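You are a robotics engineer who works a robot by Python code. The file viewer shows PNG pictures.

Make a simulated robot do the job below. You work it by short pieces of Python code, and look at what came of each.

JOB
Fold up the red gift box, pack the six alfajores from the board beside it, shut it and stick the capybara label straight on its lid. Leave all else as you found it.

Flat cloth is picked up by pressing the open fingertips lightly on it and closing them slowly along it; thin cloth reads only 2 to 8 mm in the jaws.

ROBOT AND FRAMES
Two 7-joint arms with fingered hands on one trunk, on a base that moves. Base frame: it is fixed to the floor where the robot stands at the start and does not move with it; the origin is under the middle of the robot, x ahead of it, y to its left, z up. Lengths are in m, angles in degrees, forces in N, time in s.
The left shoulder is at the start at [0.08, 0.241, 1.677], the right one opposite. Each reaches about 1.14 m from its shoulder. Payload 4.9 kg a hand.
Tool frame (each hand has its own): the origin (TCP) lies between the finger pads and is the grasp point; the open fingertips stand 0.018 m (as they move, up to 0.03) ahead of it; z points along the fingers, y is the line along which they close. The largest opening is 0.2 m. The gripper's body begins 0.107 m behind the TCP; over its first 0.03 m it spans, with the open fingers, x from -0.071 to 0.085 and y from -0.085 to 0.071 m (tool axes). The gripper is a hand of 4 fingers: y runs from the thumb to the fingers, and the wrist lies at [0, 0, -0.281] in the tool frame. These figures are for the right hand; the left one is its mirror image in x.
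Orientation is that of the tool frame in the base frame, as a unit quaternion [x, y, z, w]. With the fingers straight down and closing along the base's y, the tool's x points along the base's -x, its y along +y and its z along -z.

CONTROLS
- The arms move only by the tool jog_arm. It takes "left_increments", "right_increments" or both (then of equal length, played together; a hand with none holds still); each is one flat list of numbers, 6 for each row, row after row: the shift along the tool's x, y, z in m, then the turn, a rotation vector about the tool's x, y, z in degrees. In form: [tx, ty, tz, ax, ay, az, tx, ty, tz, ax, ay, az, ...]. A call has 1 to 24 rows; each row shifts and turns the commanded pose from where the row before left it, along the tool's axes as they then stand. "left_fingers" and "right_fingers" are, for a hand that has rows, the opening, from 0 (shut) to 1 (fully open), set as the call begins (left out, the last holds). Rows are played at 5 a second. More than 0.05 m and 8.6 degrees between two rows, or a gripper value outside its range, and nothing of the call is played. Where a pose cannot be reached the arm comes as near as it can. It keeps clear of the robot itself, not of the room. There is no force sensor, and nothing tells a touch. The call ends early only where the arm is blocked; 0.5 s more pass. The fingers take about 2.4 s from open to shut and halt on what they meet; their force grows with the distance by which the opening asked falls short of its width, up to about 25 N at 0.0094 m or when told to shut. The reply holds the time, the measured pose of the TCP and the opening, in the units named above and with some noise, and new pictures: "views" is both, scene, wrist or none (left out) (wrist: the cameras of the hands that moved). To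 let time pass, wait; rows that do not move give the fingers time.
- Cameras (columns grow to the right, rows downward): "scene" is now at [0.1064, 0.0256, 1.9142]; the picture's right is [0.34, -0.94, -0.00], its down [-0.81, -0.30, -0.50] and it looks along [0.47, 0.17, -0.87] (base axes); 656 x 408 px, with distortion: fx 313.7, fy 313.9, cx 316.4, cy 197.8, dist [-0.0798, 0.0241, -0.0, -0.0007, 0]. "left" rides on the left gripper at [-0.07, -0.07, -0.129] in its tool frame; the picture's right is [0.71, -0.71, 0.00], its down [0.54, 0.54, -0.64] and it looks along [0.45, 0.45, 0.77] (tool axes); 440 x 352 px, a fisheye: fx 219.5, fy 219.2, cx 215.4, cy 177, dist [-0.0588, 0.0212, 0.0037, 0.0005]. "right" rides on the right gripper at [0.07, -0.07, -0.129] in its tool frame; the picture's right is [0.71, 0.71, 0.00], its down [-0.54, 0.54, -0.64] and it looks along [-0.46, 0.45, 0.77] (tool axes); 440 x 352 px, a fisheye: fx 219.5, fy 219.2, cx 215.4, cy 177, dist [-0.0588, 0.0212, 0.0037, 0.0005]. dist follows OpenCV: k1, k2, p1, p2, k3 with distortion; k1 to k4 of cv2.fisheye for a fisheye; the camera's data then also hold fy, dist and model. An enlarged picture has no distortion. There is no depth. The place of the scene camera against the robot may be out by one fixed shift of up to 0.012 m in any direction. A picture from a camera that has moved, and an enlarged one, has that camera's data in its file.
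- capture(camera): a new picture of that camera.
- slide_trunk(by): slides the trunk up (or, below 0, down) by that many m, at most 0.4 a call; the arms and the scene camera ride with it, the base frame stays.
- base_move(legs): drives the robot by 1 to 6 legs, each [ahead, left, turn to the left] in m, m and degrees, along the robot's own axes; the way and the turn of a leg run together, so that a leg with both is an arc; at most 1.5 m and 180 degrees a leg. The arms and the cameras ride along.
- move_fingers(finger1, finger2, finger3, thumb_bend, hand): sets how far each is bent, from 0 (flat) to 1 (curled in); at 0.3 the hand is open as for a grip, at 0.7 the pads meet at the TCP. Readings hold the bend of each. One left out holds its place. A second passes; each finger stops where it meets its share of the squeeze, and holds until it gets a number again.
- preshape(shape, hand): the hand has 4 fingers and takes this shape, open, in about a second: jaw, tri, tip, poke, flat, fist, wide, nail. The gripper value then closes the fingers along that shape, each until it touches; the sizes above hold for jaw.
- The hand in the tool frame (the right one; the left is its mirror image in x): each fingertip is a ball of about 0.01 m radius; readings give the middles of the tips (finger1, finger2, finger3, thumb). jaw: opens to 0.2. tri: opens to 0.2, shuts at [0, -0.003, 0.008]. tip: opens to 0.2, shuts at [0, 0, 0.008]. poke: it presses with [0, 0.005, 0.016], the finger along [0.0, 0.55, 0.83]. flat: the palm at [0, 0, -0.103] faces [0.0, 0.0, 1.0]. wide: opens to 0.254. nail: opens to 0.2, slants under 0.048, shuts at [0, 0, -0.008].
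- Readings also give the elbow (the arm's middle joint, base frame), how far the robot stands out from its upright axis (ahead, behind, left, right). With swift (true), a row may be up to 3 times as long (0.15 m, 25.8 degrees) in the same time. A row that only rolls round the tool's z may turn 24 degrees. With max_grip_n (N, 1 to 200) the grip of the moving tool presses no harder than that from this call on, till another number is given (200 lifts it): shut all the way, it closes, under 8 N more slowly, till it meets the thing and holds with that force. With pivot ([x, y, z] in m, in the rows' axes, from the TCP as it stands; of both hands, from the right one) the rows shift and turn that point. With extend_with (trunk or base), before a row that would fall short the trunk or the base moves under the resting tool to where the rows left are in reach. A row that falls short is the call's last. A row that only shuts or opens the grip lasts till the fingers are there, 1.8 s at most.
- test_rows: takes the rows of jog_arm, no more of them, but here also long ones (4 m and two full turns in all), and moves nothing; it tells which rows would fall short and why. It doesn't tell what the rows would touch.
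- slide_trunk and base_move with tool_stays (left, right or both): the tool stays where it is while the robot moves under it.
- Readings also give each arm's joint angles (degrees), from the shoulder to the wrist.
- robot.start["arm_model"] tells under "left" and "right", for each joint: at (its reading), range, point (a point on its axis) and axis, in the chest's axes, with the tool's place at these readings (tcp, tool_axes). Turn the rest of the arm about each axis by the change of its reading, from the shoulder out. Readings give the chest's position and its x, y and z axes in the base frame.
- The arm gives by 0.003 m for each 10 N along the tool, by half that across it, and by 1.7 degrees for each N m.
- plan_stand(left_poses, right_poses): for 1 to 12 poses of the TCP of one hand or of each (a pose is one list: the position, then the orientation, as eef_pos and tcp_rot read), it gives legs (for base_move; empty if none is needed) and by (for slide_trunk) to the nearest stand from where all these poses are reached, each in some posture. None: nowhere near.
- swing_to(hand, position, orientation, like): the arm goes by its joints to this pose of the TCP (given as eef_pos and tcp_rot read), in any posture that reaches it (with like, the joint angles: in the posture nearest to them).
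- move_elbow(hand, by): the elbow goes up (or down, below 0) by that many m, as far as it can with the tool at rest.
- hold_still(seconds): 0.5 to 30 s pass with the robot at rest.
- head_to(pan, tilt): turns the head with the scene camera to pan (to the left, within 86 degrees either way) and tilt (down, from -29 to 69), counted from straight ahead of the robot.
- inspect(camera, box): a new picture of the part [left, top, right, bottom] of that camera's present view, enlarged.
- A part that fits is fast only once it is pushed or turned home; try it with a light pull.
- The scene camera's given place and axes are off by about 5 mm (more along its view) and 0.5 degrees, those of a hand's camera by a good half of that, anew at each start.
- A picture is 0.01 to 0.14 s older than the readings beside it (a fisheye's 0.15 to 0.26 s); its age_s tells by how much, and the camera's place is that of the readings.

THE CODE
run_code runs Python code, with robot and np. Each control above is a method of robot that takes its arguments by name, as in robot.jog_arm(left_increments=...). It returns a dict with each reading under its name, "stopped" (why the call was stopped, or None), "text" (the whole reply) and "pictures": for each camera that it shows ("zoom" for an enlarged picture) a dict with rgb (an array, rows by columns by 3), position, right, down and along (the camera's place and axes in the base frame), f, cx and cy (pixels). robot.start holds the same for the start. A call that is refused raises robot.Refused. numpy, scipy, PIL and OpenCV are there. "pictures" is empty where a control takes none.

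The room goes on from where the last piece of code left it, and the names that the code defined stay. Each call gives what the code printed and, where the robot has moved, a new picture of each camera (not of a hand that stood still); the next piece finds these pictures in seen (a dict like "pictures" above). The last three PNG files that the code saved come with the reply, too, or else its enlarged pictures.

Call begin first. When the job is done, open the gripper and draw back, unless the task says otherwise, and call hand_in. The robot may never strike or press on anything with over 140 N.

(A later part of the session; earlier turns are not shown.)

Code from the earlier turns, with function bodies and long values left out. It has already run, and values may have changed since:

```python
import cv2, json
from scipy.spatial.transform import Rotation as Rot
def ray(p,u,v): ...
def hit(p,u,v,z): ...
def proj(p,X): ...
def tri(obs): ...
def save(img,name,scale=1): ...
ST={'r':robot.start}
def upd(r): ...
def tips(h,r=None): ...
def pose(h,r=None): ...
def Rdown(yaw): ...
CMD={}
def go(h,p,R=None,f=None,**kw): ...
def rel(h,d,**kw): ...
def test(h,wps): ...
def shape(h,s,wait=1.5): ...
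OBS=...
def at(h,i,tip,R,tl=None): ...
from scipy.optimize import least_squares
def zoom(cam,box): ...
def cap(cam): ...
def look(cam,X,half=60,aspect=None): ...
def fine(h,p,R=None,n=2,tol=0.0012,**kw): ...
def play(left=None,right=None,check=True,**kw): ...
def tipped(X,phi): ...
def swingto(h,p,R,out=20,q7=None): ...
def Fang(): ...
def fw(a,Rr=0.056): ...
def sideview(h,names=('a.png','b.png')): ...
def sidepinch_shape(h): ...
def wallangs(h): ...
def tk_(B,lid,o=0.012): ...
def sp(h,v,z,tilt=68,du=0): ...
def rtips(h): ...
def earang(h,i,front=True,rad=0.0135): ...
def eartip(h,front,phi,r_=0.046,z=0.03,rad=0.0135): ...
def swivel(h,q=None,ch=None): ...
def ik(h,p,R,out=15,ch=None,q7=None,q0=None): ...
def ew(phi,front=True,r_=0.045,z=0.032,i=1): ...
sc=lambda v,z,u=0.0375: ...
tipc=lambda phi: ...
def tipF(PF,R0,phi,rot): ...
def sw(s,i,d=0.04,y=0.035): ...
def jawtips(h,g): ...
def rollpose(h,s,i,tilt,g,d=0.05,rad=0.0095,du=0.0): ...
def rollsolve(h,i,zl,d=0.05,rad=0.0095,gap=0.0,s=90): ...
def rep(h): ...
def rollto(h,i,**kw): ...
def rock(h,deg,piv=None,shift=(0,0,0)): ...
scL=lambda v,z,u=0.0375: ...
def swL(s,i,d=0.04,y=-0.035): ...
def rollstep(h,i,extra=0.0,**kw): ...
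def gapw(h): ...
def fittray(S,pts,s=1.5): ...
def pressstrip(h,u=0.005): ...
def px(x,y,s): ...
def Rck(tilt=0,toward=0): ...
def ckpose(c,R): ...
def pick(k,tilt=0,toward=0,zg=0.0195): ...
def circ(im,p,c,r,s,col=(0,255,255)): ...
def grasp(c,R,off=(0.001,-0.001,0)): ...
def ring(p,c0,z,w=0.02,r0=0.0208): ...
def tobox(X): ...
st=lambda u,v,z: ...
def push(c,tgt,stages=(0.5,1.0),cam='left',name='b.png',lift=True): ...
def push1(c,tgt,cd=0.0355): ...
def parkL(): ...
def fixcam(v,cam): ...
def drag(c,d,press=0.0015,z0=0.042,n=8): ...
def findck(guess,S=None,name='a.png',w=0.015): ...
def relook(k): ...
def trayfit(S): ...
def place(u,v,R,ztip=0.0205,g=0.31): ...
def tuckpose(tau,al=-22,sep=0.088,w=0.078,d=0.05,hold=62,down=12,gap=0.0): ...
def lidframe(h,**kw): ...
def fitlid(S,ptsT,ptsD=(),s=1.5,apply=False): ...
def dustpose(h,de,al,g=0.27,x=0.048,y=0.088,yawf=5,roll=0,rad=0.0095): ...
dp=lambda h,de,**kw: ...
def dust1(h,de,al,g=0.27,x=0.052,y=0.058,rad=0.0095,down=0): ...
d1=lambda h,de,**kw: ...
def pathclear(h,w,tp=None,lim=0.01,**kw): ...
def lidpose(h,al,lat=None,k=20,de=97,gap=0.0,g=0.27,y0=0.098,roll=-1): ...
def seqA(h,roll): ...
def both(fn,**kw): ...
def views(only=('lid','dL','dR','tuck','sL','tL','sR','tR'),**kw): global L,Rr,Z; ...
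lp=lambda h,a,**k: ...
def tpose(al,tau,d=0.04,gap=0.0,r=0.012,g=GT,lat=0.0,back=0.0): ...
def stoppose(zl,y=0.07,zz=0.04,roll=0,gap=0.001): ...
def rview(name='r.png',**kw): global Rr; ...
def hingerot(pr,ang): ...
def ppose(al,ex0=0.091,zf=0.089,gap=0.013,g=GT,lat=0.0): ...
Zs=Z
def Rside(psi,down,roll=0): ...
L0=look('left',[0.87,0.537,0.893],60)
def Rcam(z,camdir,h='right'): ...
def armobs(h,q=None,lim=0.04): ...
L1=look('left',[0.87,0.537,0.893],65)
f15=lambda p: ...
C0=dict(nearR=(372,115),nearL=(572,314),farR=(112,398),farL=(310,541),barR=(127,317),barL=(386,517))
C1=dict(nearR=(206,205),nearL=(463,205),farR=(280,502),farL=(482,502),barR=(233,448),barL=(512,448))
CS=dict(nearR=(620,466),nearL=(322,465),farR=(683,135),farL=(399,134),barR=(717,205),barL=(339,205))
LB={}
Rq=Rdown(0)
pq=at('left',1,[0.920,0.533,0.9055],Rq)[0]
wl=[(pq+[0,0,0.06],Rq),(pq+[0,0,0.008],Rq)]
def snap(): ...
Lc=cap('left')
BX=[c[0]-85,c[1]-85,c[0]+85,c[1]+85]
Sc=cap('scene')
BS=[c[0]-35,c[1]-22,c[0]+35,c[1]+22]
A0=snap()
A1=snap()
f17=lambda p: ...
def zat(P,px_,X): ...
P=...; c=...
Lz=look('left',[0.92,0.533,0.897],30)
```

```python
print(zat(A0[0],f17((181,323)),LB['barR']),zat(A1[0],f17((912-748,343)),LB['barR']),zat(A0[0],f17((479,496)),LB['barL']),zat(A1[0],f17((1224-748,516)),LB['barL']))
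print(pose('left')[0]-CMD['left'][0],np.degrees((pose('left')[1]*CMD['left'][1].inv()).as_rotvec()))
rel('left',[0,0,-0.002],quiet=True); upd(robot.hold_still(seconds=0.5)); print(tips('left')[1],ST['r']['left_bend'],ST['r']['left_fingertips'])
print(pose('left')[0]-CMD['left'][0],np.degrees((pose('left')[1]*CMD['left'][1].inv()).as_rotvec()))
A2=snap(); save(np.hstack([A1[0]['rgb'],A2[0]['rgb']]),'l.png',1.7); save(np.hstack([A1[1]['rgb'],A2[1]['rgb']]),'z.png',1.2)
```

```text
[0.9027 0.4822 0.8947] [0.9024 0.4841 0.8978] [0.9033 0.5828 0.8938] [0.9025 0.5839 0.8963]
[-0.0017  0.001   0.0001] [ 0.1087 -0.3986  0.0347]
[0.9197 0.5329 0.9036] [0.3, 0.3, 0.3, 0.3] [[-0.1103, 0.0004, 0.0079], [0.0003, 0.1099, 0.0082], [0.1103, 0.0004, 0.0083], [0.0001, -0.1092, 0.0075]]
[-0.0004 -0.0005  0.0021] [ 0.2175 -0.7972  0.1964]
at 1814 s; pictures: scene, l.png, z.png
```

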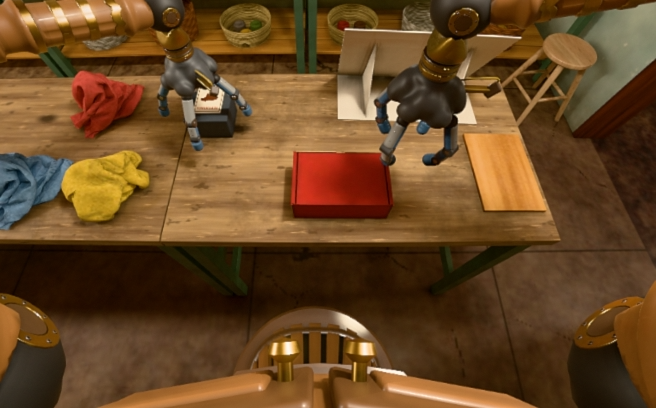

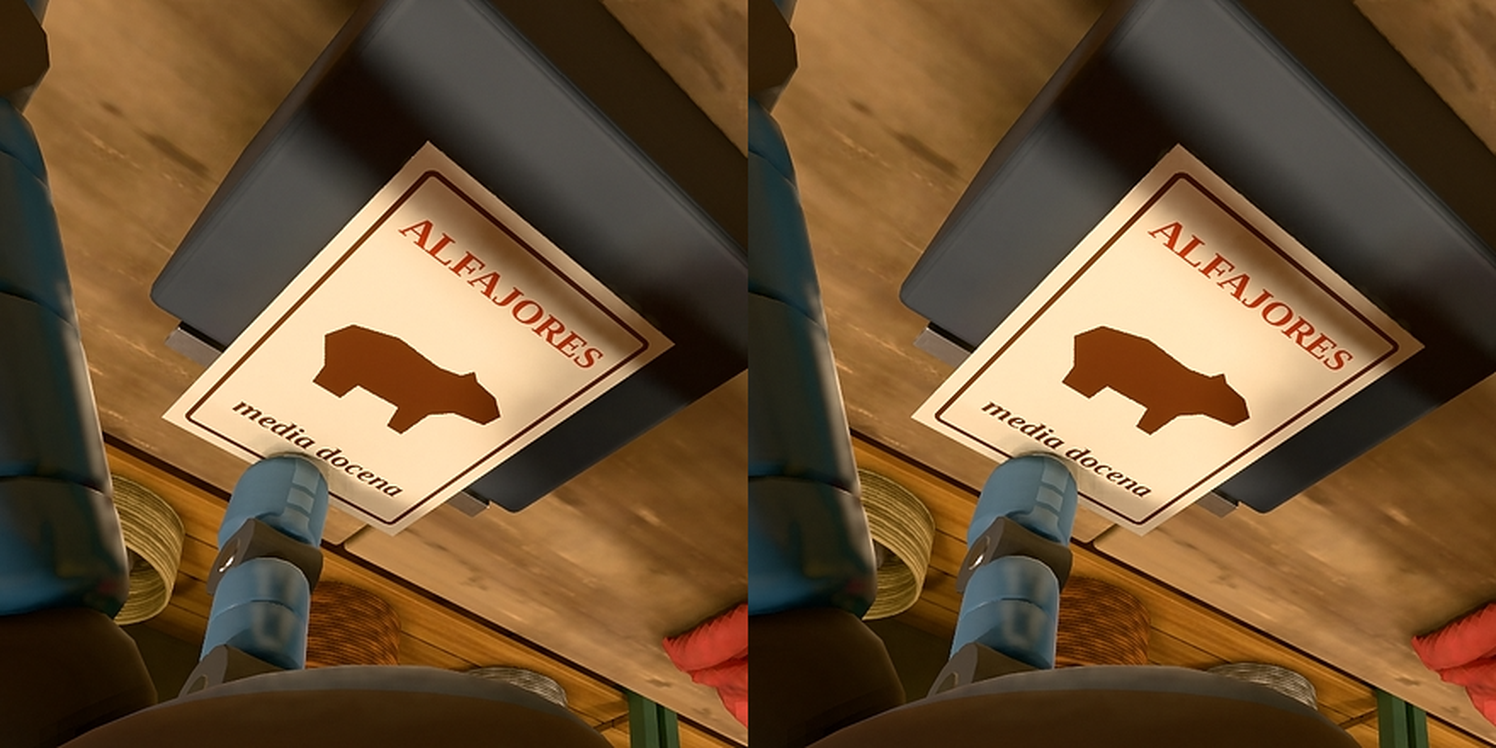

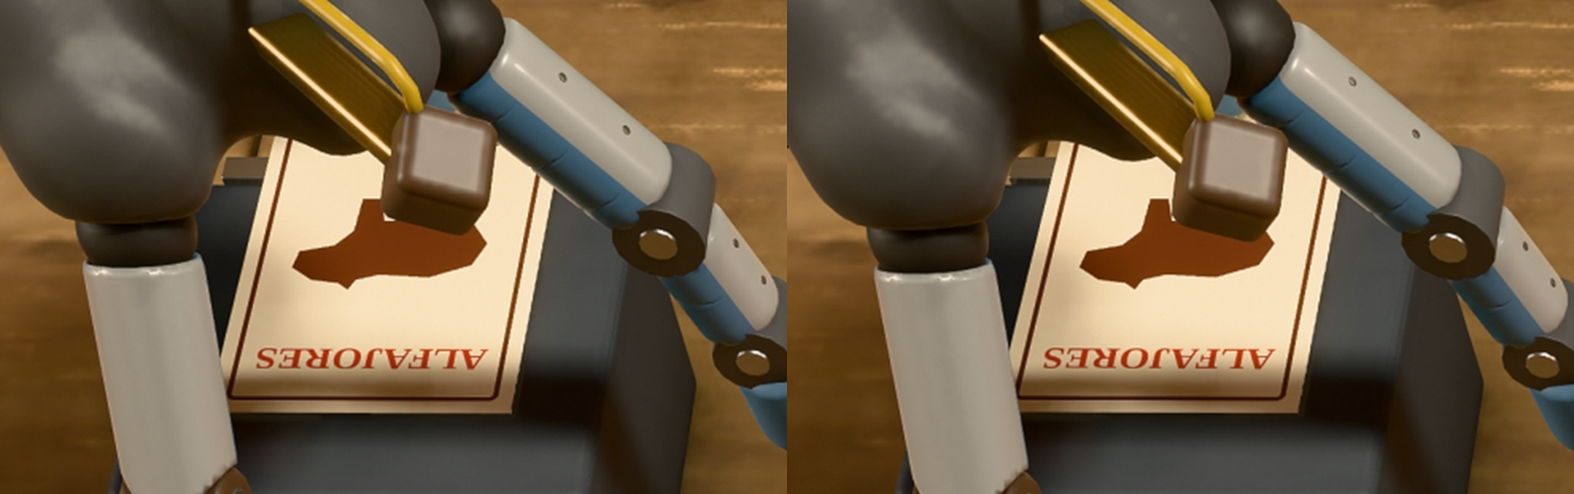

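```python
pc=CMD['left'][0].copy()
play(left=[(pc+[0,0,0.02],None),(pc+[0,0,0.09],None)],quiet=True)
shape('left','tip',wait=1.5)
Rg=Rdown(-90+0.5); mid=np.array([0.918,0.5337,0.894]); pg=mid+[0,0,0.008]
wl=[(pg+[0,0,0.09],Rg),(pg+[0,0,0.03],Rg)]; test('left',wl+[(pg,Rg)])
play(left=wl[:1],lf=0.5); upd(robot.hold_still(seconds=1.0)); print(ST['r']['left_fingertips'],ST['r']['left_bend'],ST['r']['left_finger_gap'])
print(pathclear('left',wl+[(pg,Rg)]))
Lc=cap('left'); save(Lc['rgb'],'l.png',2)
```

```text
every row is in reach
left fingertips at the last pose, as now bent (base frame): [[0.839, 0.421, 0.913], [0.968, 0.294, 0.894], [1.127, 0.384, 0.916], [0.996, 0.512, 0.895]]
left at [0.9183 0.5338 0.9914] err [ 0.0003  0.0001 -0.0006] 0.2 deg
[[-0.1459, -0.0005, -0.013], [0.0007, 0.0595, 0.0083], [0.1459, -0.0004, -0.0125], [-0.0002, -0.0599, 0.0075]] [0.0, 0.5, 0.0, 0.5] 0.1004
{'bar:f2': 0.006, 'bar:th': 0.005, 'block:f2': 0.011, 'block:th': 0.01}
at 1822 s; pictures: scene, left, l.png
```

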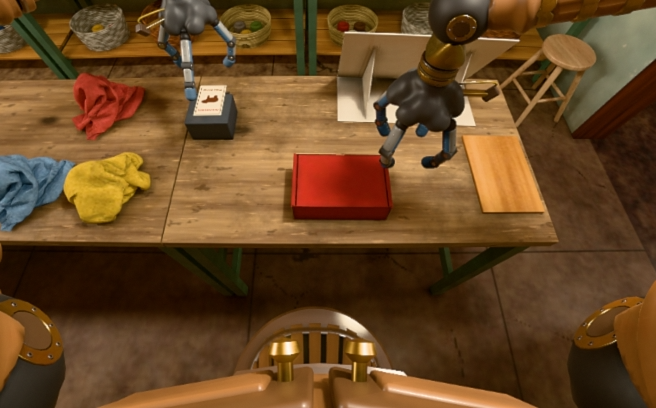

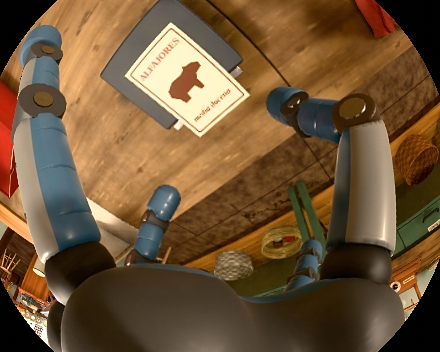

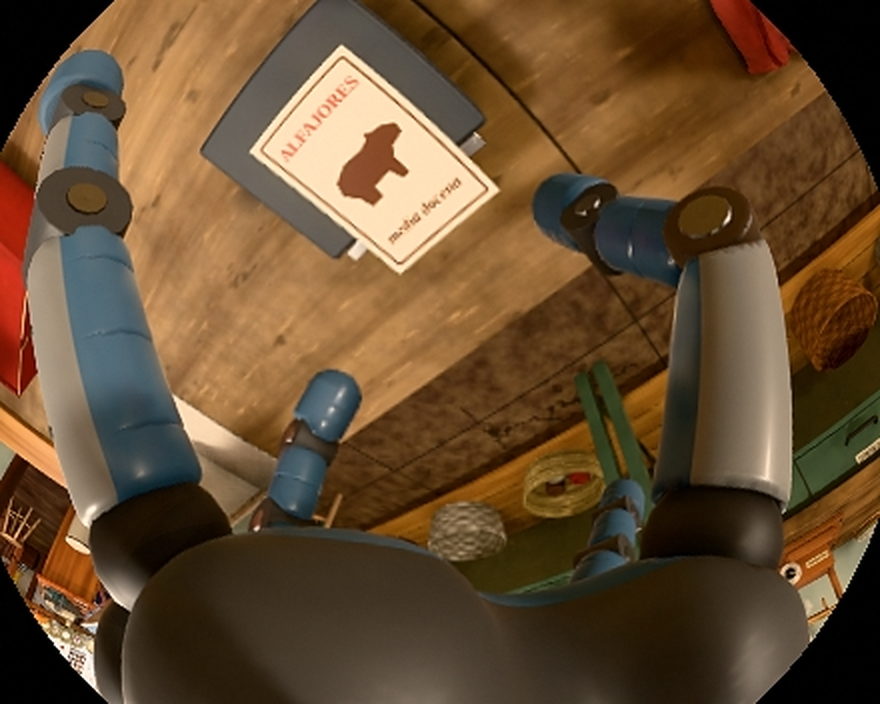

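```python
play(left=[(pg+[0,0,0.03],Rg)],quiet=True); fine('left',pg,Rg,n=3,tol=0.0008); upd(robot.hold_still(seconds=0.5)); print(tips('left').round(4))
Lz=zoom('left',[120,50,330,260]); im=cv2.resize(np.ascontiguousarray(Lz['rgb']),None,fx=2,fy=2,interpolation=cv2.INTER_CUBIC)
for k,X in LB.items(): cv2.circle(im,tuple(int(t) for t in (proj(Lz,X)[0]+0.5)*2),3,(0,255,255),1)
for s in (1,-1): cv2.circle(im,tuple(int(t) for t in (proj(Lz,mid+[0,s*0.038,0])[0]+0.5)*2),3,(255,0,255),-1)
save(im,'l.png')
Z=look('scene',[0.9,0.533,0.895],25); save(Z['rgb'],'z.png',1.5)
```

```text
left fine err [-0.0024  0.0009 -0.0006]
[[0.7697 0.533  0.9143]
 [0.9171 0.475  0.8931]
 [1.0615 0.537  0.9138]
 [0.9146 0.5944 0.8937]]
at 1825 s; pictures: scene, left, l.png, z.png
```

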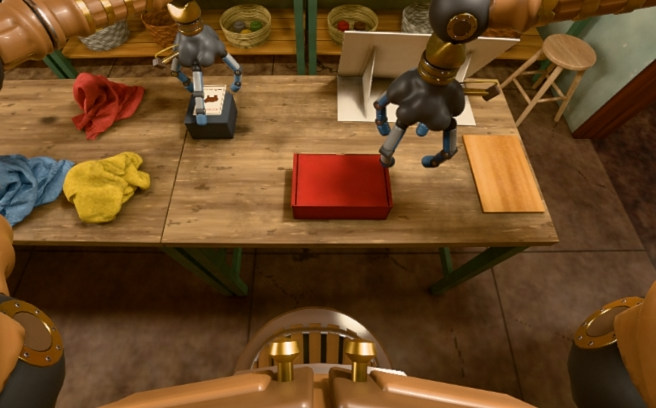

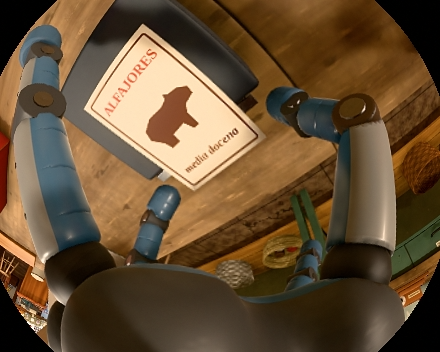

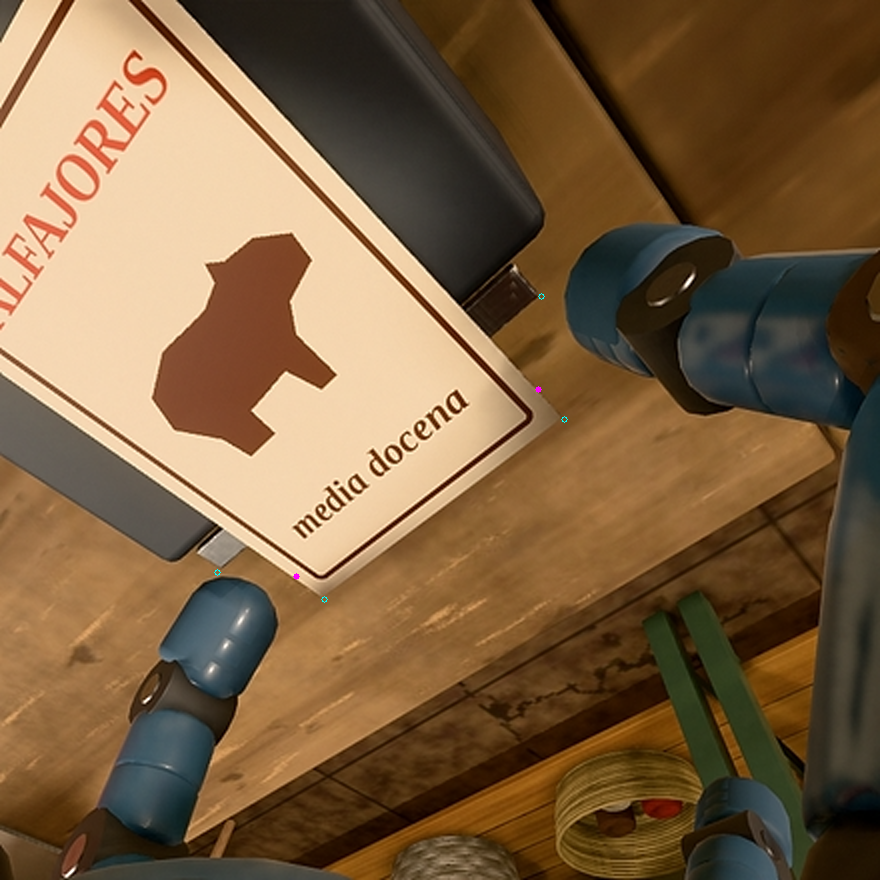

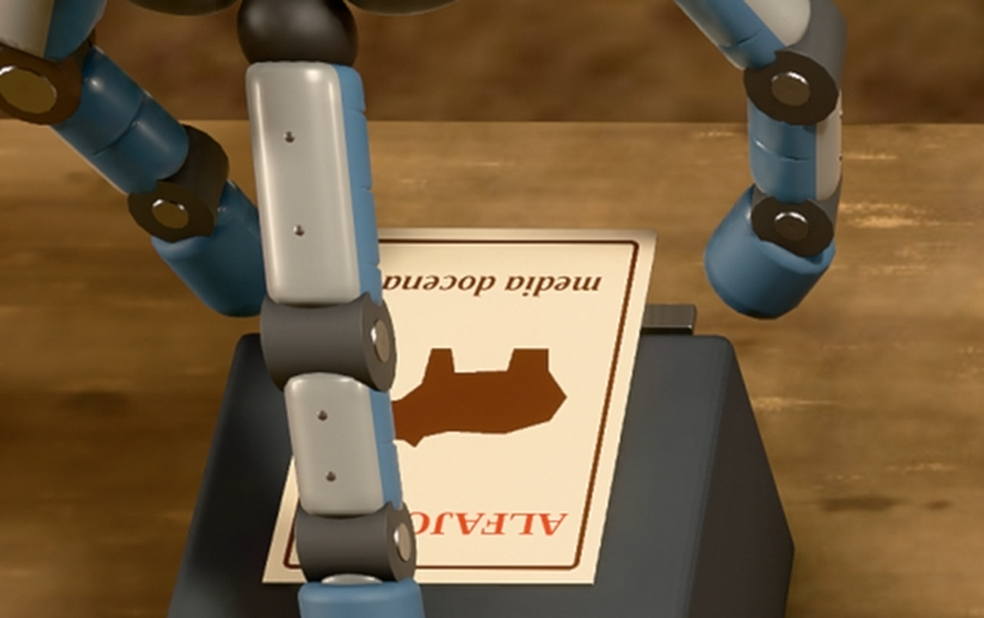

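```python
rel('left',[0.002,-0.001,0.0005],quiet=True); upd(robot.hold_still(seconds=0.5)); print(tips('left')[[1,3]].round(4))
go('left',CMD['left'][0],f=0.42,grip=7,quiet=True); upd(robot.hold_still(seconds=0.5)); print(ST['r']['left_finger_gap'],tips('left')[[1,3]].round(4))
go('left',CMD['left'][0],f=0.30,grip=7,quiet=True); upd(robot.hold_still(seconds=1.2)); print(ST['r']['left_finger_gap'],ST['r']['left_bend'],tips('left')[[1,3]].round(4))
Lz=zoom('left',[120,50,330,260]); save(Lz['rgb'],'l.png',2)
Z0=look('scene',[0.88,0.533,0.885],27); save(Z0['rgb'],'z.png',1.5)
```

```text
[[0.921  0.4742 0.8946]
 [0.9184 0.5936 0.8952]]
0.0847 [[0.9209 0.482  0.8945]
 [0.9193 0.5855 0.8939]]
0.0569 [0.11, 0.61, 0.1, 0.58] [[0.9198 0.5001 0.8969]
 [0.9196 0.5711 0.8951]]
at 1831 s; pictures: scene, left, l.png, z.png
```

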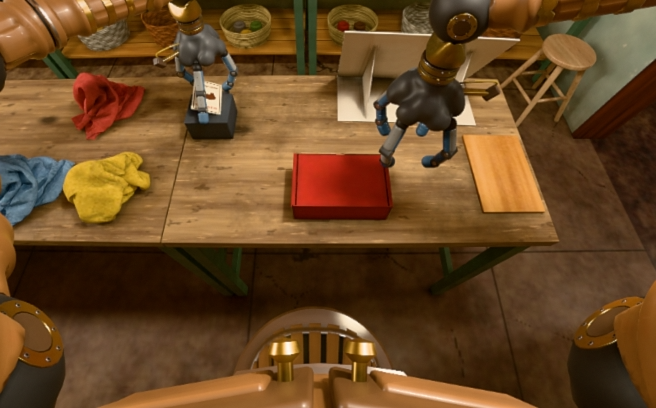

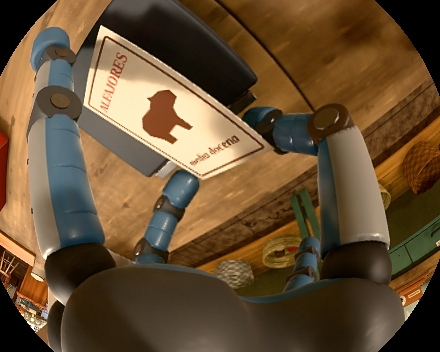

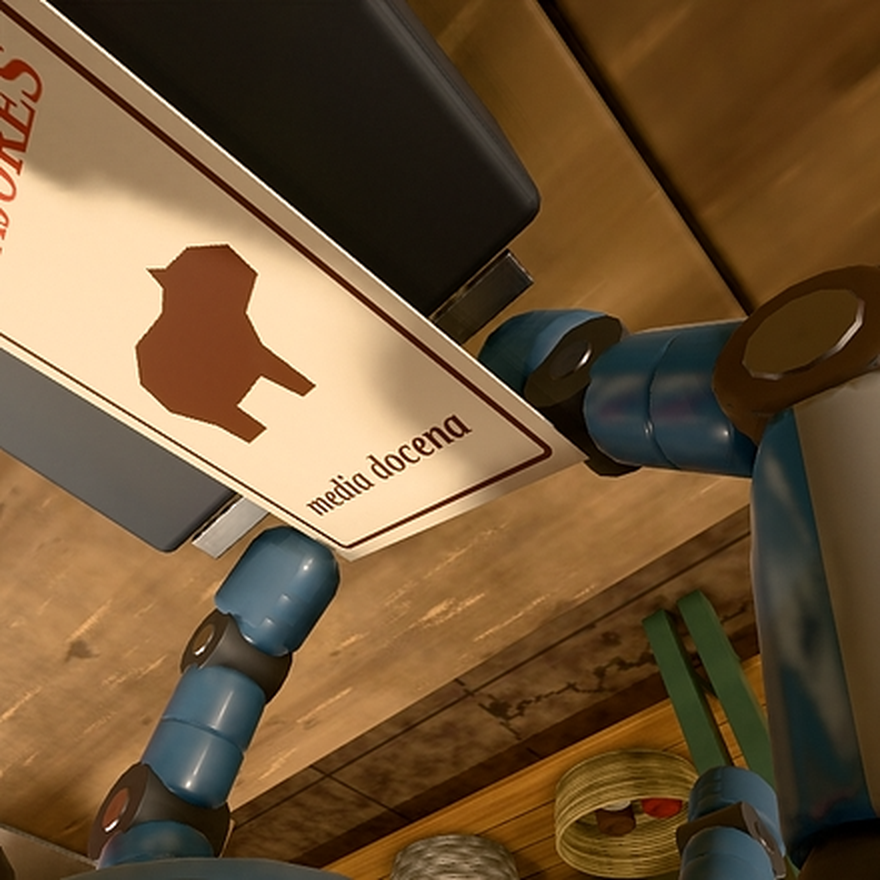

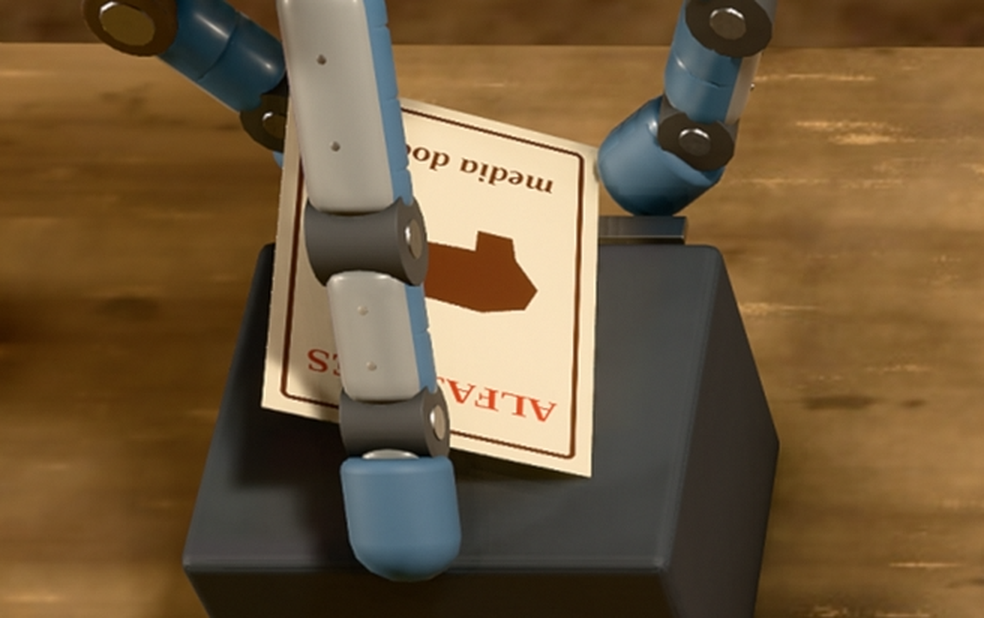

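```python
La=zoom('left',[70,10,290,230]); save(La['rgb'],'l.png',2)
print(ST['r']['left_fingertips'],ST['r']['left_bend'],ST['r']['left_finger_gap'])
Rz=look('right',[0.87,0.533,0.905],22); save(Rz['rgb'],'r.png',1.5)
```

```text
[[-0.1345, -0.0013, -0.0048], [-0.0001, 0.0341, 0.0057], [0.1383, 0.0004, -0.0072], [0.0007, -0.0369, 0.0073]] [0.11, 0.61, 0.1, 0.58] 0.0569
at 1831 s; pictures: l.png, r.png
```

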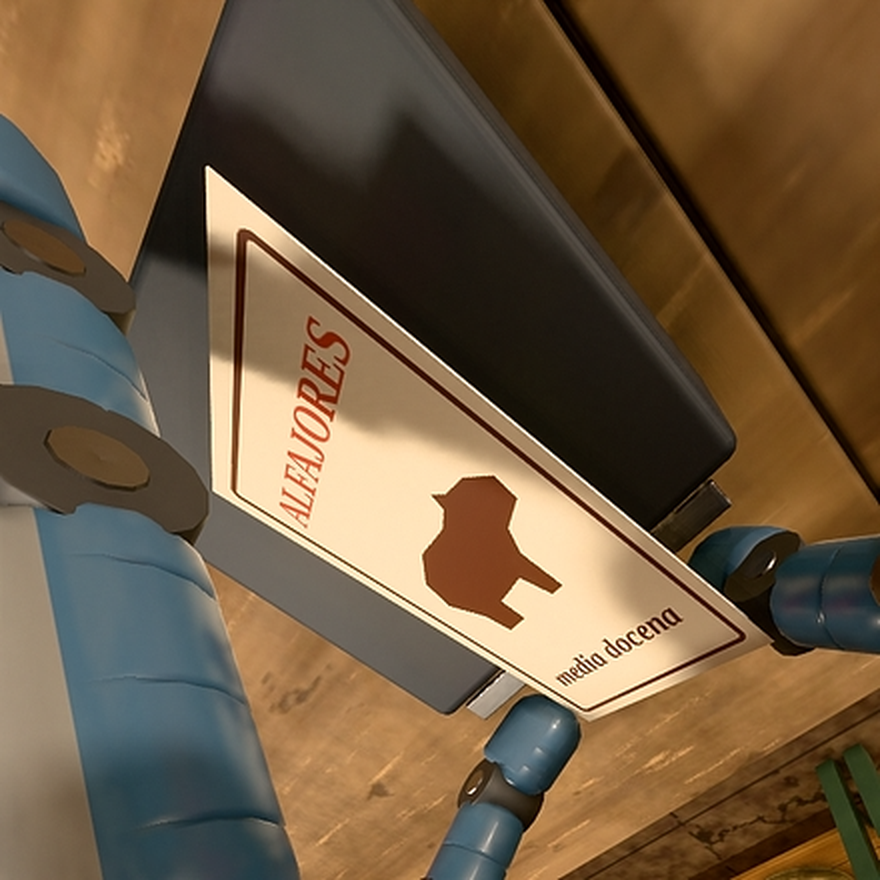

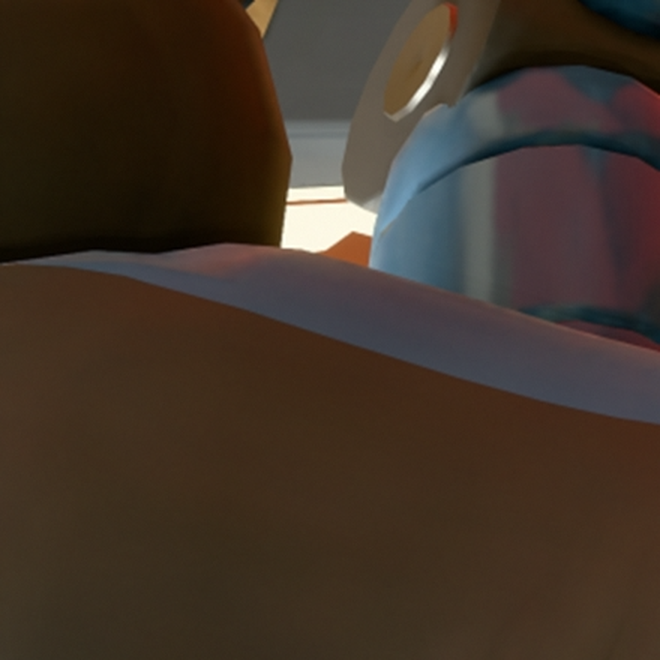

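```python
LC=dict(nearR=(-0.057,-0.038),nearL=(-0.057,0.038),farR=(0.057,-0.038),farL=(0.057,0.038))
def fitlabel(obs,x0):
    """obs: (pic,corner,px,py,scale)"""
    def f(x):
        R=Rot.from_rotvec(x[3:]); out=[]
        for p,k,px_,py_,s in obs:
            X=x[:3]+R.apply([*LC[k],0]); o,d=ray(p,(px_+.5)/s-.5,(py_+.5)/s-.5); e=X-o; out+=list((e-d*(e@d))*1000*(0.4 if np.linalg.norm(e)>0.5 else 1))
        return np.array(out)
    s=least_squares(f,x0,x_scale=[.001]*3+[.02]*3); R=Rot.from_rotvec(s.x[3:])
    print('c',s.x[:3].round(4),'ypr',R.as_euler('ZYX',degrees=True).round(1),'res',np.linalg.norm(s.fun.reshape(-1,3),axis=1).round(1))
    print({k:(s.x[:3]+R.apply([*v,0])).round(4).tolist() for k,v in LC.items()})
    return s.x
obsL=[(La,'nearL',207,165,2),(La,'nearR',213,492,2),(La,'farR',588,721,2),(La,'farL',773,641,2)]
xl=fitlabel(obsL,[0.87,0.54,0.91,0.4,0,0])
xl2=fitlabel(obsL+[(Z0,'nearL',262,405,1.5),(Z0,'nearR',591,476,1.5),(Z0,'farR',597,147,1.5)],xl)
print(tips('left').round(4))
```

```text
c [0.8662 0.5351 0.9114] ypr [ 6.3 -0.1 26.1] res [0.3 0.3 0.2 0.1]
{'nearR': [0.8133, 0.4949, 0.8947], 'nearL': [0.8057, 0.5628, 0.9281], 'farR': [0.9266, 0.5075, 0.8948], 'farL': [0.919, 0.5753, 0.9282]}
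c [0.8663 0.5357 0.9123] ypr [ 6.4  0.2 26.1] res [0.2 0.5 0.5 0.7 0.3 0.8 1.3]
{'nearR': [0.8133, 0.4954, 0.8957], 'nearL': [0.8059, 0.5633, 0.9292], 'farR': [0.9266, 0.5081, 0.8954], 'farL': [0.9192, 0.5759, 0.9289]}
[[0.7849 0.5337 0.9073]
 [0.9198 0.5001 0.8969]
 [1.0577 0.5358 0.9097]
 [0.9196 0.5711 0.8951]]
at 1831 s; pictures: none, as the robot has not moved
```

```python
for f_ in (0.34,0.38,0.42):
    go('left',CMD['left'][0],f=f_,quiet=True); upd(robot.hold_still(seconds=0.5)); print(f_,ST['r']['left_bend'],tips('left')[[1,3]].round(4).tolist())
La=zoom('left',[70,10,290,230]); save(La['rgb'],'l.png',2)
```

```text
0.34 [0.0, 0.56, 0.0, 0.56] [[0.9202, 0.4909, 0.8945], [0.9192, 0.5783, 0.8941]]
0.38 [0.0, 0.55, 0.0, 0.55] [[0.9206, 0.4865, 0.8948], [0.919, 0.5805, 0.894]]
0.42 [0.0, 0.53, 0.0, 0.53] [[0.9198, 0.4825, 0.8952], [0.9194, 0.5853, 0.8946]]
at 1834 s; pictures: scene, left, l.png
```

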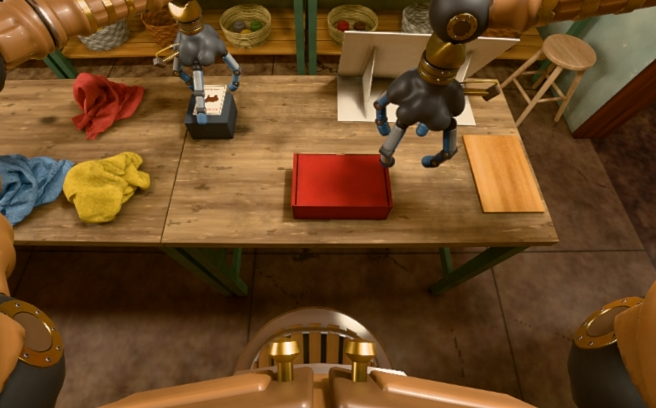

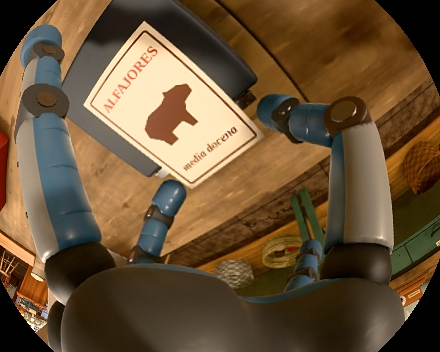

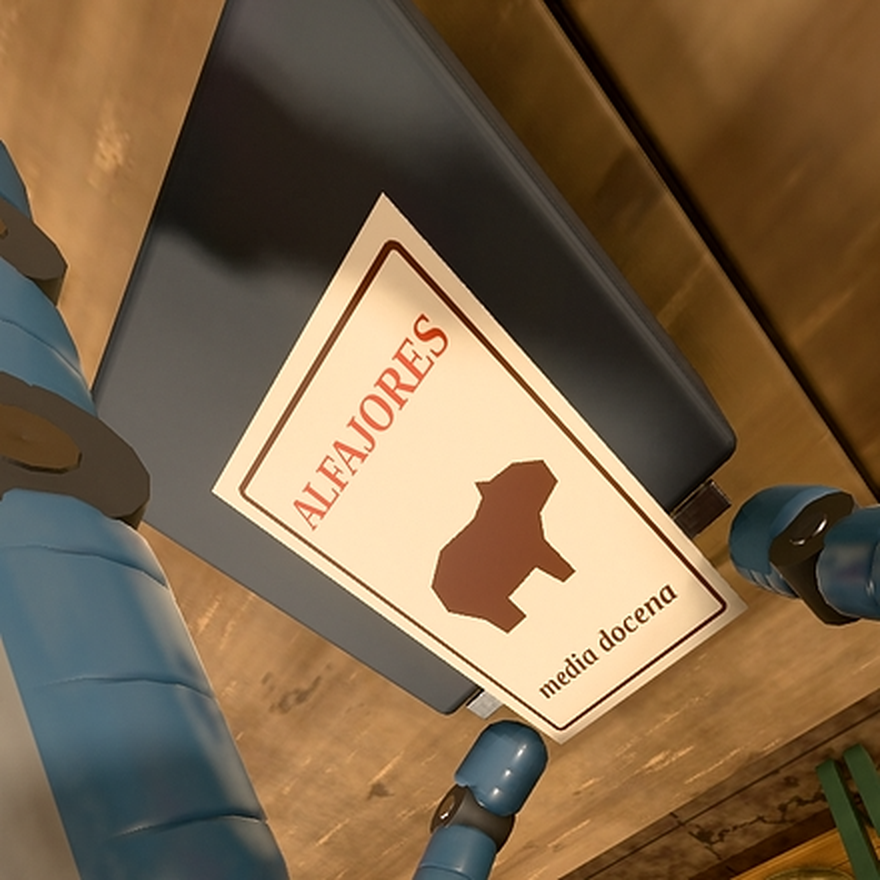

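```python
xl=fitlabel([(La,'nearL',383,193,2),(La,'nearR',213,490,2),(La,'farR',559,744,2),(La,'farL',747,608,2)],[0.87,0.54,0.895,0,0,0])
go('left',CMD['left'][0],f=0.55,quiet=True); upd(robot.hold_still(seconds=0.5))
pc=CMD['left'][0].copy(); play(left=[(pc+[0,0,0.03],None),(np.array([0.88,0.533,0.96]),None)],quiet=True)
go('left',CMD['left'][0],f=0.16,quiet=True); upd(robot.hold_still(seconds=1.0)); print(tips('left').round(4))
Lc=cap('left'); save(Lc['rgb'],'l.png',2)
Z=look('scene',[0.86,0.533,0.885],27); save(Z['rgb'],'z.png',1.5)
```

```text
c [0.8706 0.5319 0.8942] ypr [-0.9 -0.4 -0. ] res [0.1 0.1 0.1 0. ]
{'nearR': [0.813, 0.4947, 0.8939], 'nearL': [0.8142, 0.5707, 0.8939], 'farR': [0.927, 0.493, 0.8946], 'farL': [0.9281, 0.569, 0.8946]}
[[0.7318 0.5316 0.9728]
 [0.878  0.5069 0.9517]
 [1.0237 0.5355 0.9734]
 [0.8772 0.5593 0.952 ]]
at 1840 s; pictures: scene, left, l.png, z.png
```

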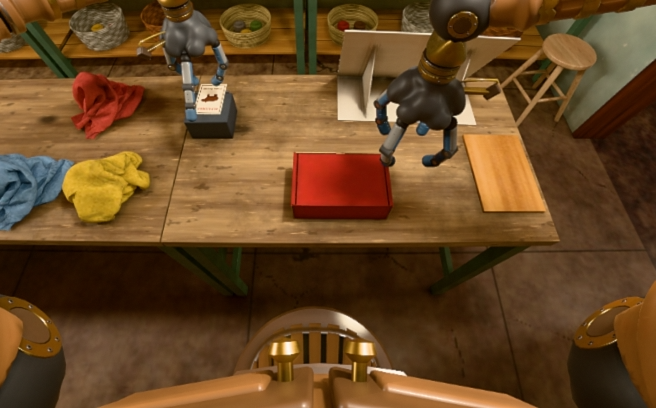

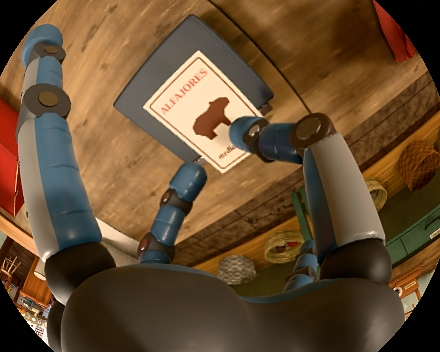

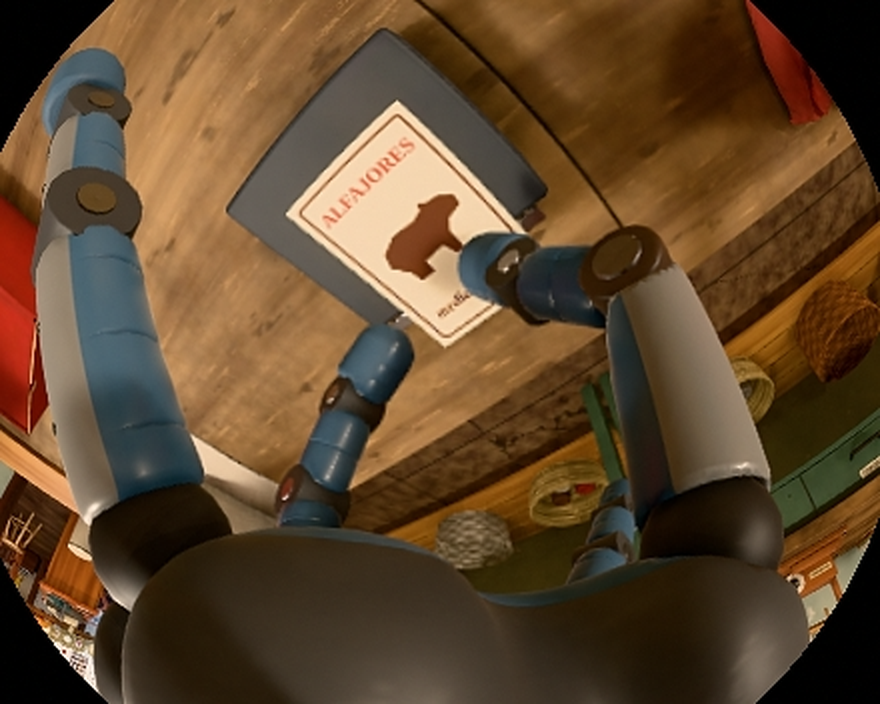

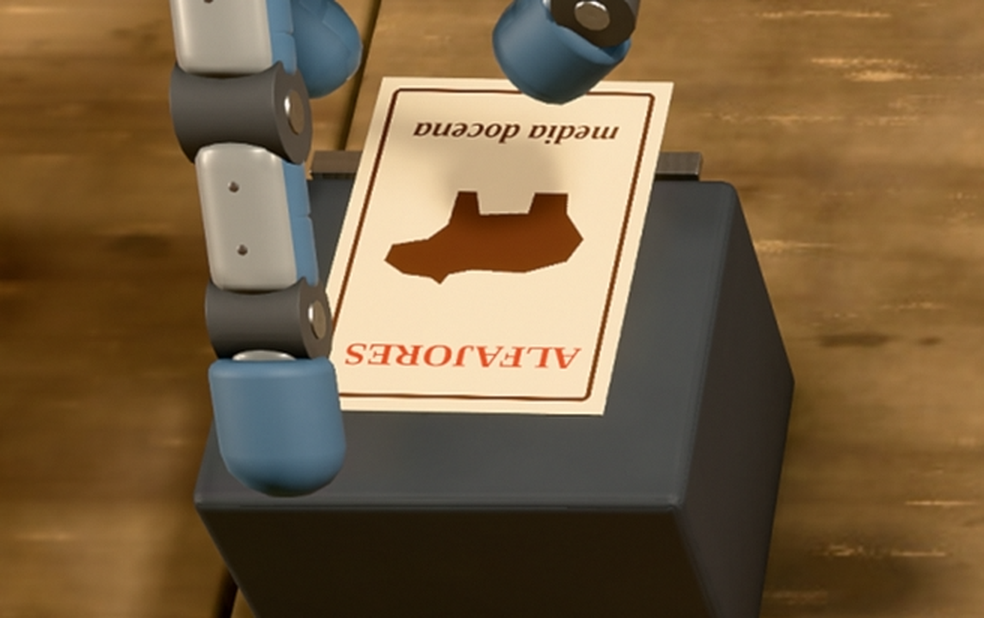

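```python
def labmask(P):
    im=P['rgb'].astype(float); return ((im[...,0]>170)&(im[...,1]>140)&(im[...,2]>110)).astype(np.uint8)
def nearedge():
    P=look('scene',[0.83,0.533,0.89],27); m=labmask(P); out=[]
    for v_ in (0.503,0.515):
        us=np.arange(0.74,0.85,0.0002); uv=proj(P,np.c_[us,np.full(len(us),v_),np.full(len(us),0.894)])
        ok=(uv[:,1]<m.shape[0]-1)&(uv[:,1]>0); val=m[np.clip(uv[:,1].round().astype(int),0,m.shape[0]-1),np.clip(uv[:,0].round().astype(int),0,m.shape[1]-1)]*ok
        i=np.argmax(np.convolve(val,np.ones(8),'valid')>=8); out.append(round(us[i],4))
    return out,P
print(nearedge()[0])
fine('left',np.array([0.872,0.532,0.9065+0.008]),Rdown(-90),n=3,tol=0.0007); print(tips('left')[[1,3]].round(4).tolist(),nearedge()[0])
for i in range(4):
    rel('left',[0,0,-0.001],quiet=True); rel('left',[-0.003,0,0],quiet=True); e,P=nearedge(); print(tips('left')[[1,3]].round(4).tolist(),e)
    if i==0: e0=e
    if e[0]<0.8125: break
save(P['rgb'],'z.png',1.5)
```

```text
[np.float64(0.8178), np.float64(0.8176)]
Traceback (most recent call last):
  File "code276", line 11, in <module>
    fine('left',np.array([0.872,0.532,0.9065+0.008]),Rdown(-90),n=3,tol=0.0007); print(tips('left')[[1,3]].round(4).tolist(),nearedge()[0])
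    ~~~~^^^^^^^^^^^^^^^^^^^^^^^^^^^^^^^^^^^^^^^^^^^^^^^^^^^^^^^^^^^^^^^^^^^^^^^
  File "code40", line 4, in fine
    go(h,p,R,quiet=True,**kw); R=CMD[h][1]
    ~~^^^^^^^^^^^^^^^^^^^^^^^
  File "code8", line 61, in go
    return play(**{h:[(p,R)],h[0]+'f':f},**kw)
  File "code60", line 17, in play
    if d.min()<0.001: raise RuntimeError('check: %s %s would hit %s by %.3f at %s'%(h,N[d.argmin()],k,d.min(),pr[0]))
                      ^^^^^^^^^^^^^^^^^^^^^^^^^^^^^^^^^^^^^^^^^^^^^^^^^^^^^^^^^^^^^^^^^^^^^^^^^^^^^^^^^^^^^^^^^^^^^^^
RuntimeError: check: left f2 would hit block by 0.001 at [0.872  0.532  0.9145]
at 1840 s; pictures: 2209_zoom.png
```

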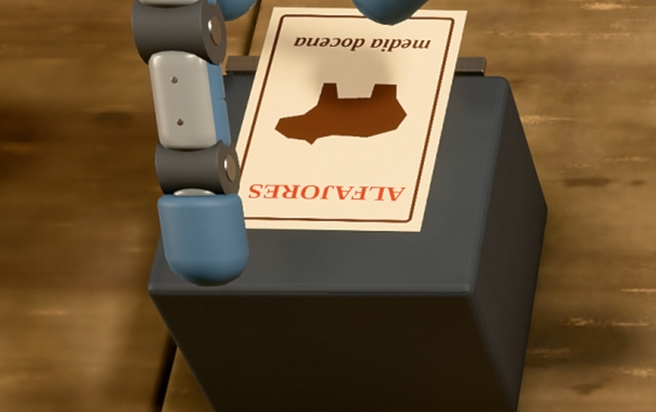

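```python
OBS['block']=([0.784,0.472,0.8],[0.896,0.595,0.887]); OBS['bar']=([0.89,0.483,0.88],[0.903,0.585,0.887])
go('left',np.array([0.872,0.532,0.925]),Rdown(-90),quiet=True)
fine('left',np.array([0.872,0.532,0.9075+0.008]),Rdown(-90),n=3,tol=0.0007); e0=nearedge()[0]; print(tips('left')[[1,3]].round(4).tolist(),e0)
for i in range(5):
    rel('left',[0,0,-0.001],quiet=True); rel('left',[-0.002,0,0],quiet=True); e,P=nearedge(); print(tips('left')[[1,3]].round(4).tolist(),e)
    if e[0]<e0[0]-0.0013: break
save(P['rgb'],'z.png',1.5)
```

```text
left fine err [-0.0011  0.0006 -0.0012]
[[0.8708, 0.5063, 0.9058], [0.8704, 0.5587, 0.9057]] [np.float64(0.8176), np.float64(0.8178)]
[[0.8717, 0.508, 0.9081], [0.8705, 0.5596, 0.9076]] [np.float64(0.8174), np.float64(0.8178)]
[[0.869, 0.506, 0.9061], [0.8685, 0.5567, 0.9057]] [np.float64(0.8174), np.float64(0.8174)]
[[0.8677, 0.5086, 0.9074], [0.8668, 0.5592, 0.9083]] [np.float64(0.8174), np.float64(0.8172)]
[[0.8667, 0.5073, 0.9074], [0.8664, 0.5582, 0.9078]] [np.float64(0.8174), np.float64(0.8174)]
[[0.8628, 0.5072, 0.9058], [0.8633, 0.559, 0.9063]] [np.float64(0.8174), np.float64(0.8174)]
at 1848 s; pictures: scene, left, z.png
```

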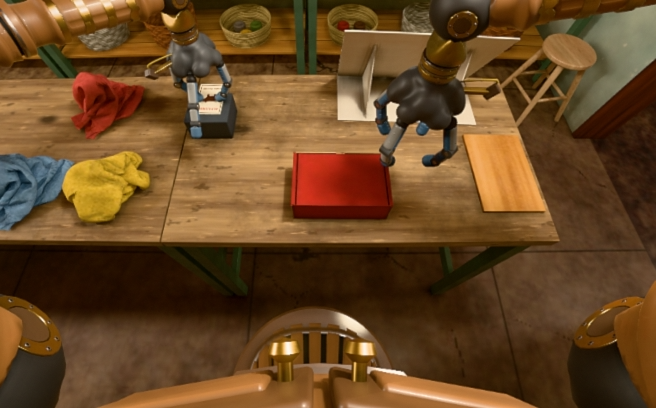

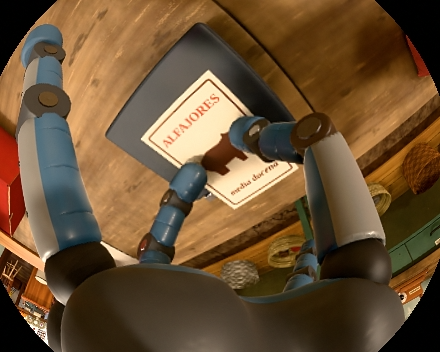

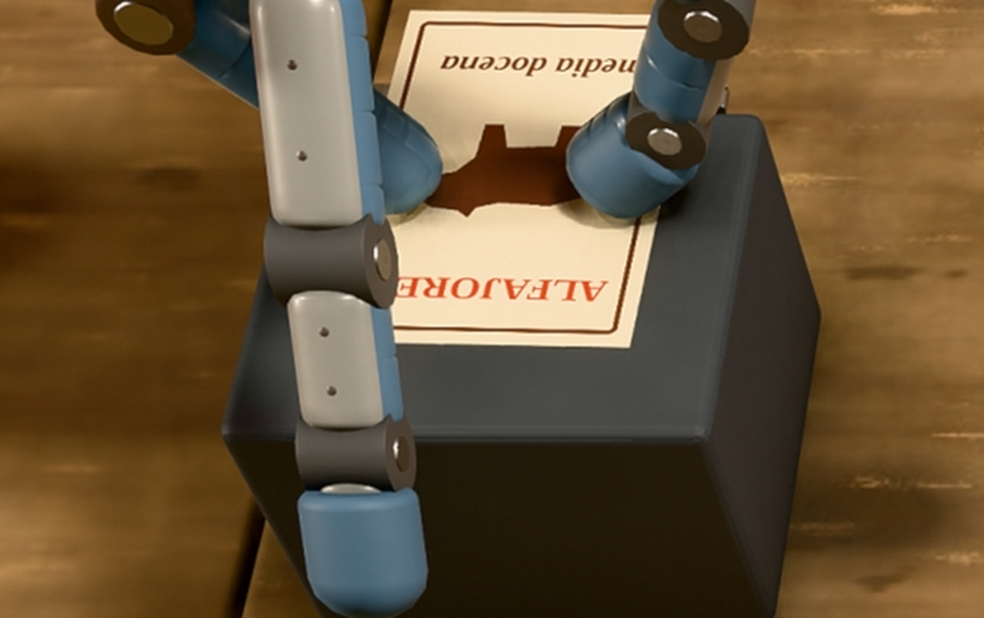

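```python
pc=CMD['left'][0].copy(); play(left=[(pc+[0,0,0.015],None),(pc+[0,0,0.05],None)],quiet=True)
print(ST['r']['left_fingertips'],ST['r']['left_bend'])
Rq=Rdown(-90); pq=at('left',2,[0.862,0.532,0.912],Rq,tl=[0.146,0,-0.013])[0]
wl=[(pq+[0,0,0.07],Rq),(pq,Rq)]; print(pathclear('left',wl+[(pq+[-0.055,0,-0.008],Rq)])); test('left',wl+[(pq+[-0.055,0,-0.008],Rq)])
play(left=wl,quiet=True); upd(robot.hold_still(seconds=0.5)); print(tips('left').round(4))
e,P=nearedge(); print(e); save(P['rgb'],'z.png',1.5)
```

```text
[[-0.146, -0.0004, -0.0127], [-0.0007, 0.0259, 0.0074], [0.1459, -0.0003, -0.0127], [0.0002, -0.0262, 0.0078]] [0.0, 0.64, 0.0, 0.63]
{'block:f3': 0.005}
every row is in reach
left fingertips at the last pose, as now bent (base frame): [[0.583, 0.456, 0.904], [0.724, 0.41, 0.883], [0.872, 0.416, 0.904], [0.731, 0.462, 0.883]]
[[0.5693 0.5329 0.9136]
 [0.7147 0.5075 0.8935]
 [0.8612 0.5345 0.9136]
 [0.7153 0.5596 0.8931]]
[np.float64(0.8076), np.float64(0.8388)]
at 1851 s; pictures: scene, left, z.png
```

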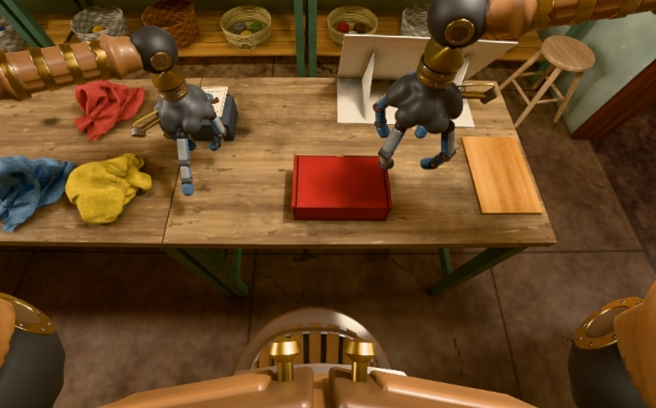

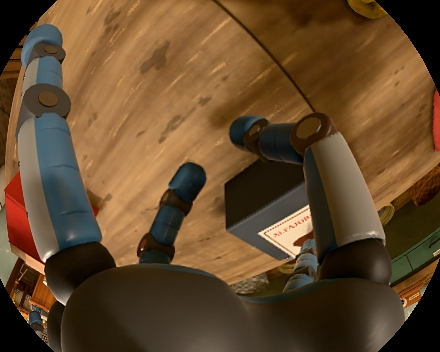

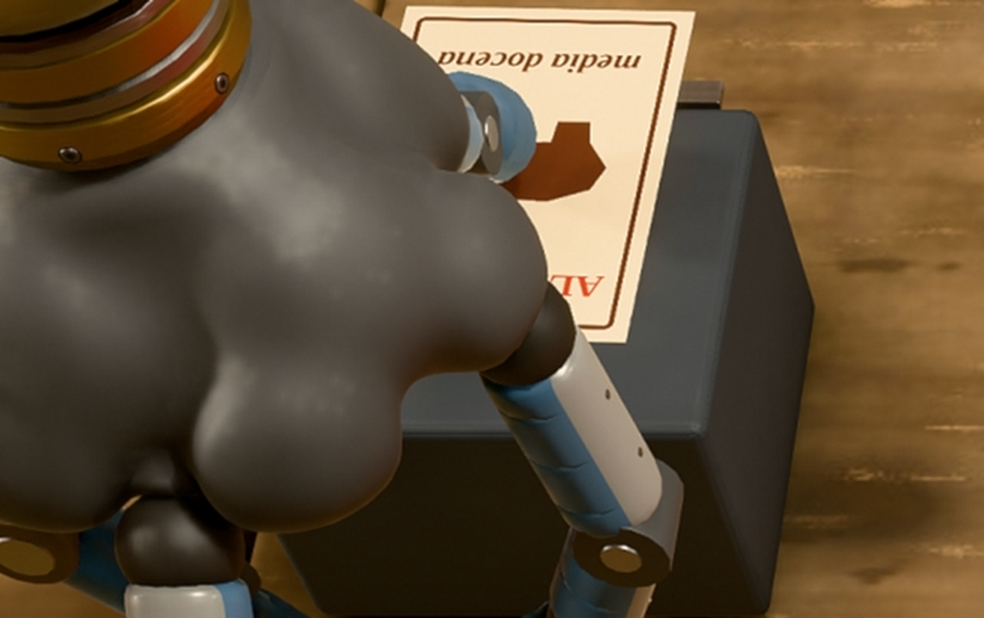

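```python
def faredge(vs=(0.5,0.51)):
    P=look('scene',[0.87,0.533,0.89],27); m=labmask(P); out=[]
    for v_ in vs:
        us=np.arange(0.95,0.84,-0.0002); uv=proj(P,np.c_[us,np.full(len(us),v_),np.full(len(us),0.894)])
        im=P['rgb'].astype(float); m=((im[...,0]>200)&(im[...,1]>180)&(im[...,2]>140))
        val=m[np.clip(uv[:,1].round().astype(int),0,m.shape[0]-1),np.clip(uv[:,0].round().astype(int),0,m.shape[1]-1)]
        i=np.argmax(np.convolve(val,np.ones(8),'valid')>=8); out.append(float(round(us[i],4)))
    return out,P
rel('left',[0,-0.002,-0.006],quiet=True); e0=faredge()[0]; print(tips('left')[2].round(4),e0)
for i in range(6):
    rel('left',[-0.0015,0,-0.001],quiet=True); rel('left',[-0.0015,0,0],quiet=True); e,P=faredge(); print(tips('left')[2].round(4),ST['r']['left_bend'],np.degrees((pose('left')[1]*CMD['left'][1].inv()).as_rotvec()).round(2),e)
    if e[0]<e0[0]-0.0015: break
save(P['rgb'],'z.png',1.5)
```

```text
[0.8611 0.5327 0.908 ] [0.9308, 0.9306]
[0.8574 0.5322 0.9033] [0.0, 0.64, 0.0, 0.63] [0.   0.   0.33] [0.9306, 0.9306]
[0.8548 0.5323 0.9043] [0.0, 0.64, 0.0, 0.63] [0.   0.   0.33] [0.9306, 0.9304]
[0.8525 0.5319 0.9053] [0.0, 0.64, 0.0, 0.63] [ 0.01 -0.11  0.33] [0.9306, 0.9306]
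[0.8474 0.5308 0.9023] [0.0, 0.64, 0.0, 0.63] [-0.08 -0.47  0.33] [0.9308, 0.9306]
[0.8463 0.5326 0.9027] [0.0, 0.64, 0.0, 0.63] [-0.08 -0.47  0.33] [0.9306, 0.9306]
[0.841  0.5297 0.9015] [0.0, 0.64, 0.0, 0.63] [ 0.07 -1.03  0.33] [0.9308, 0.9306]
at 1860 s; pictures: scene, left, z.png
```

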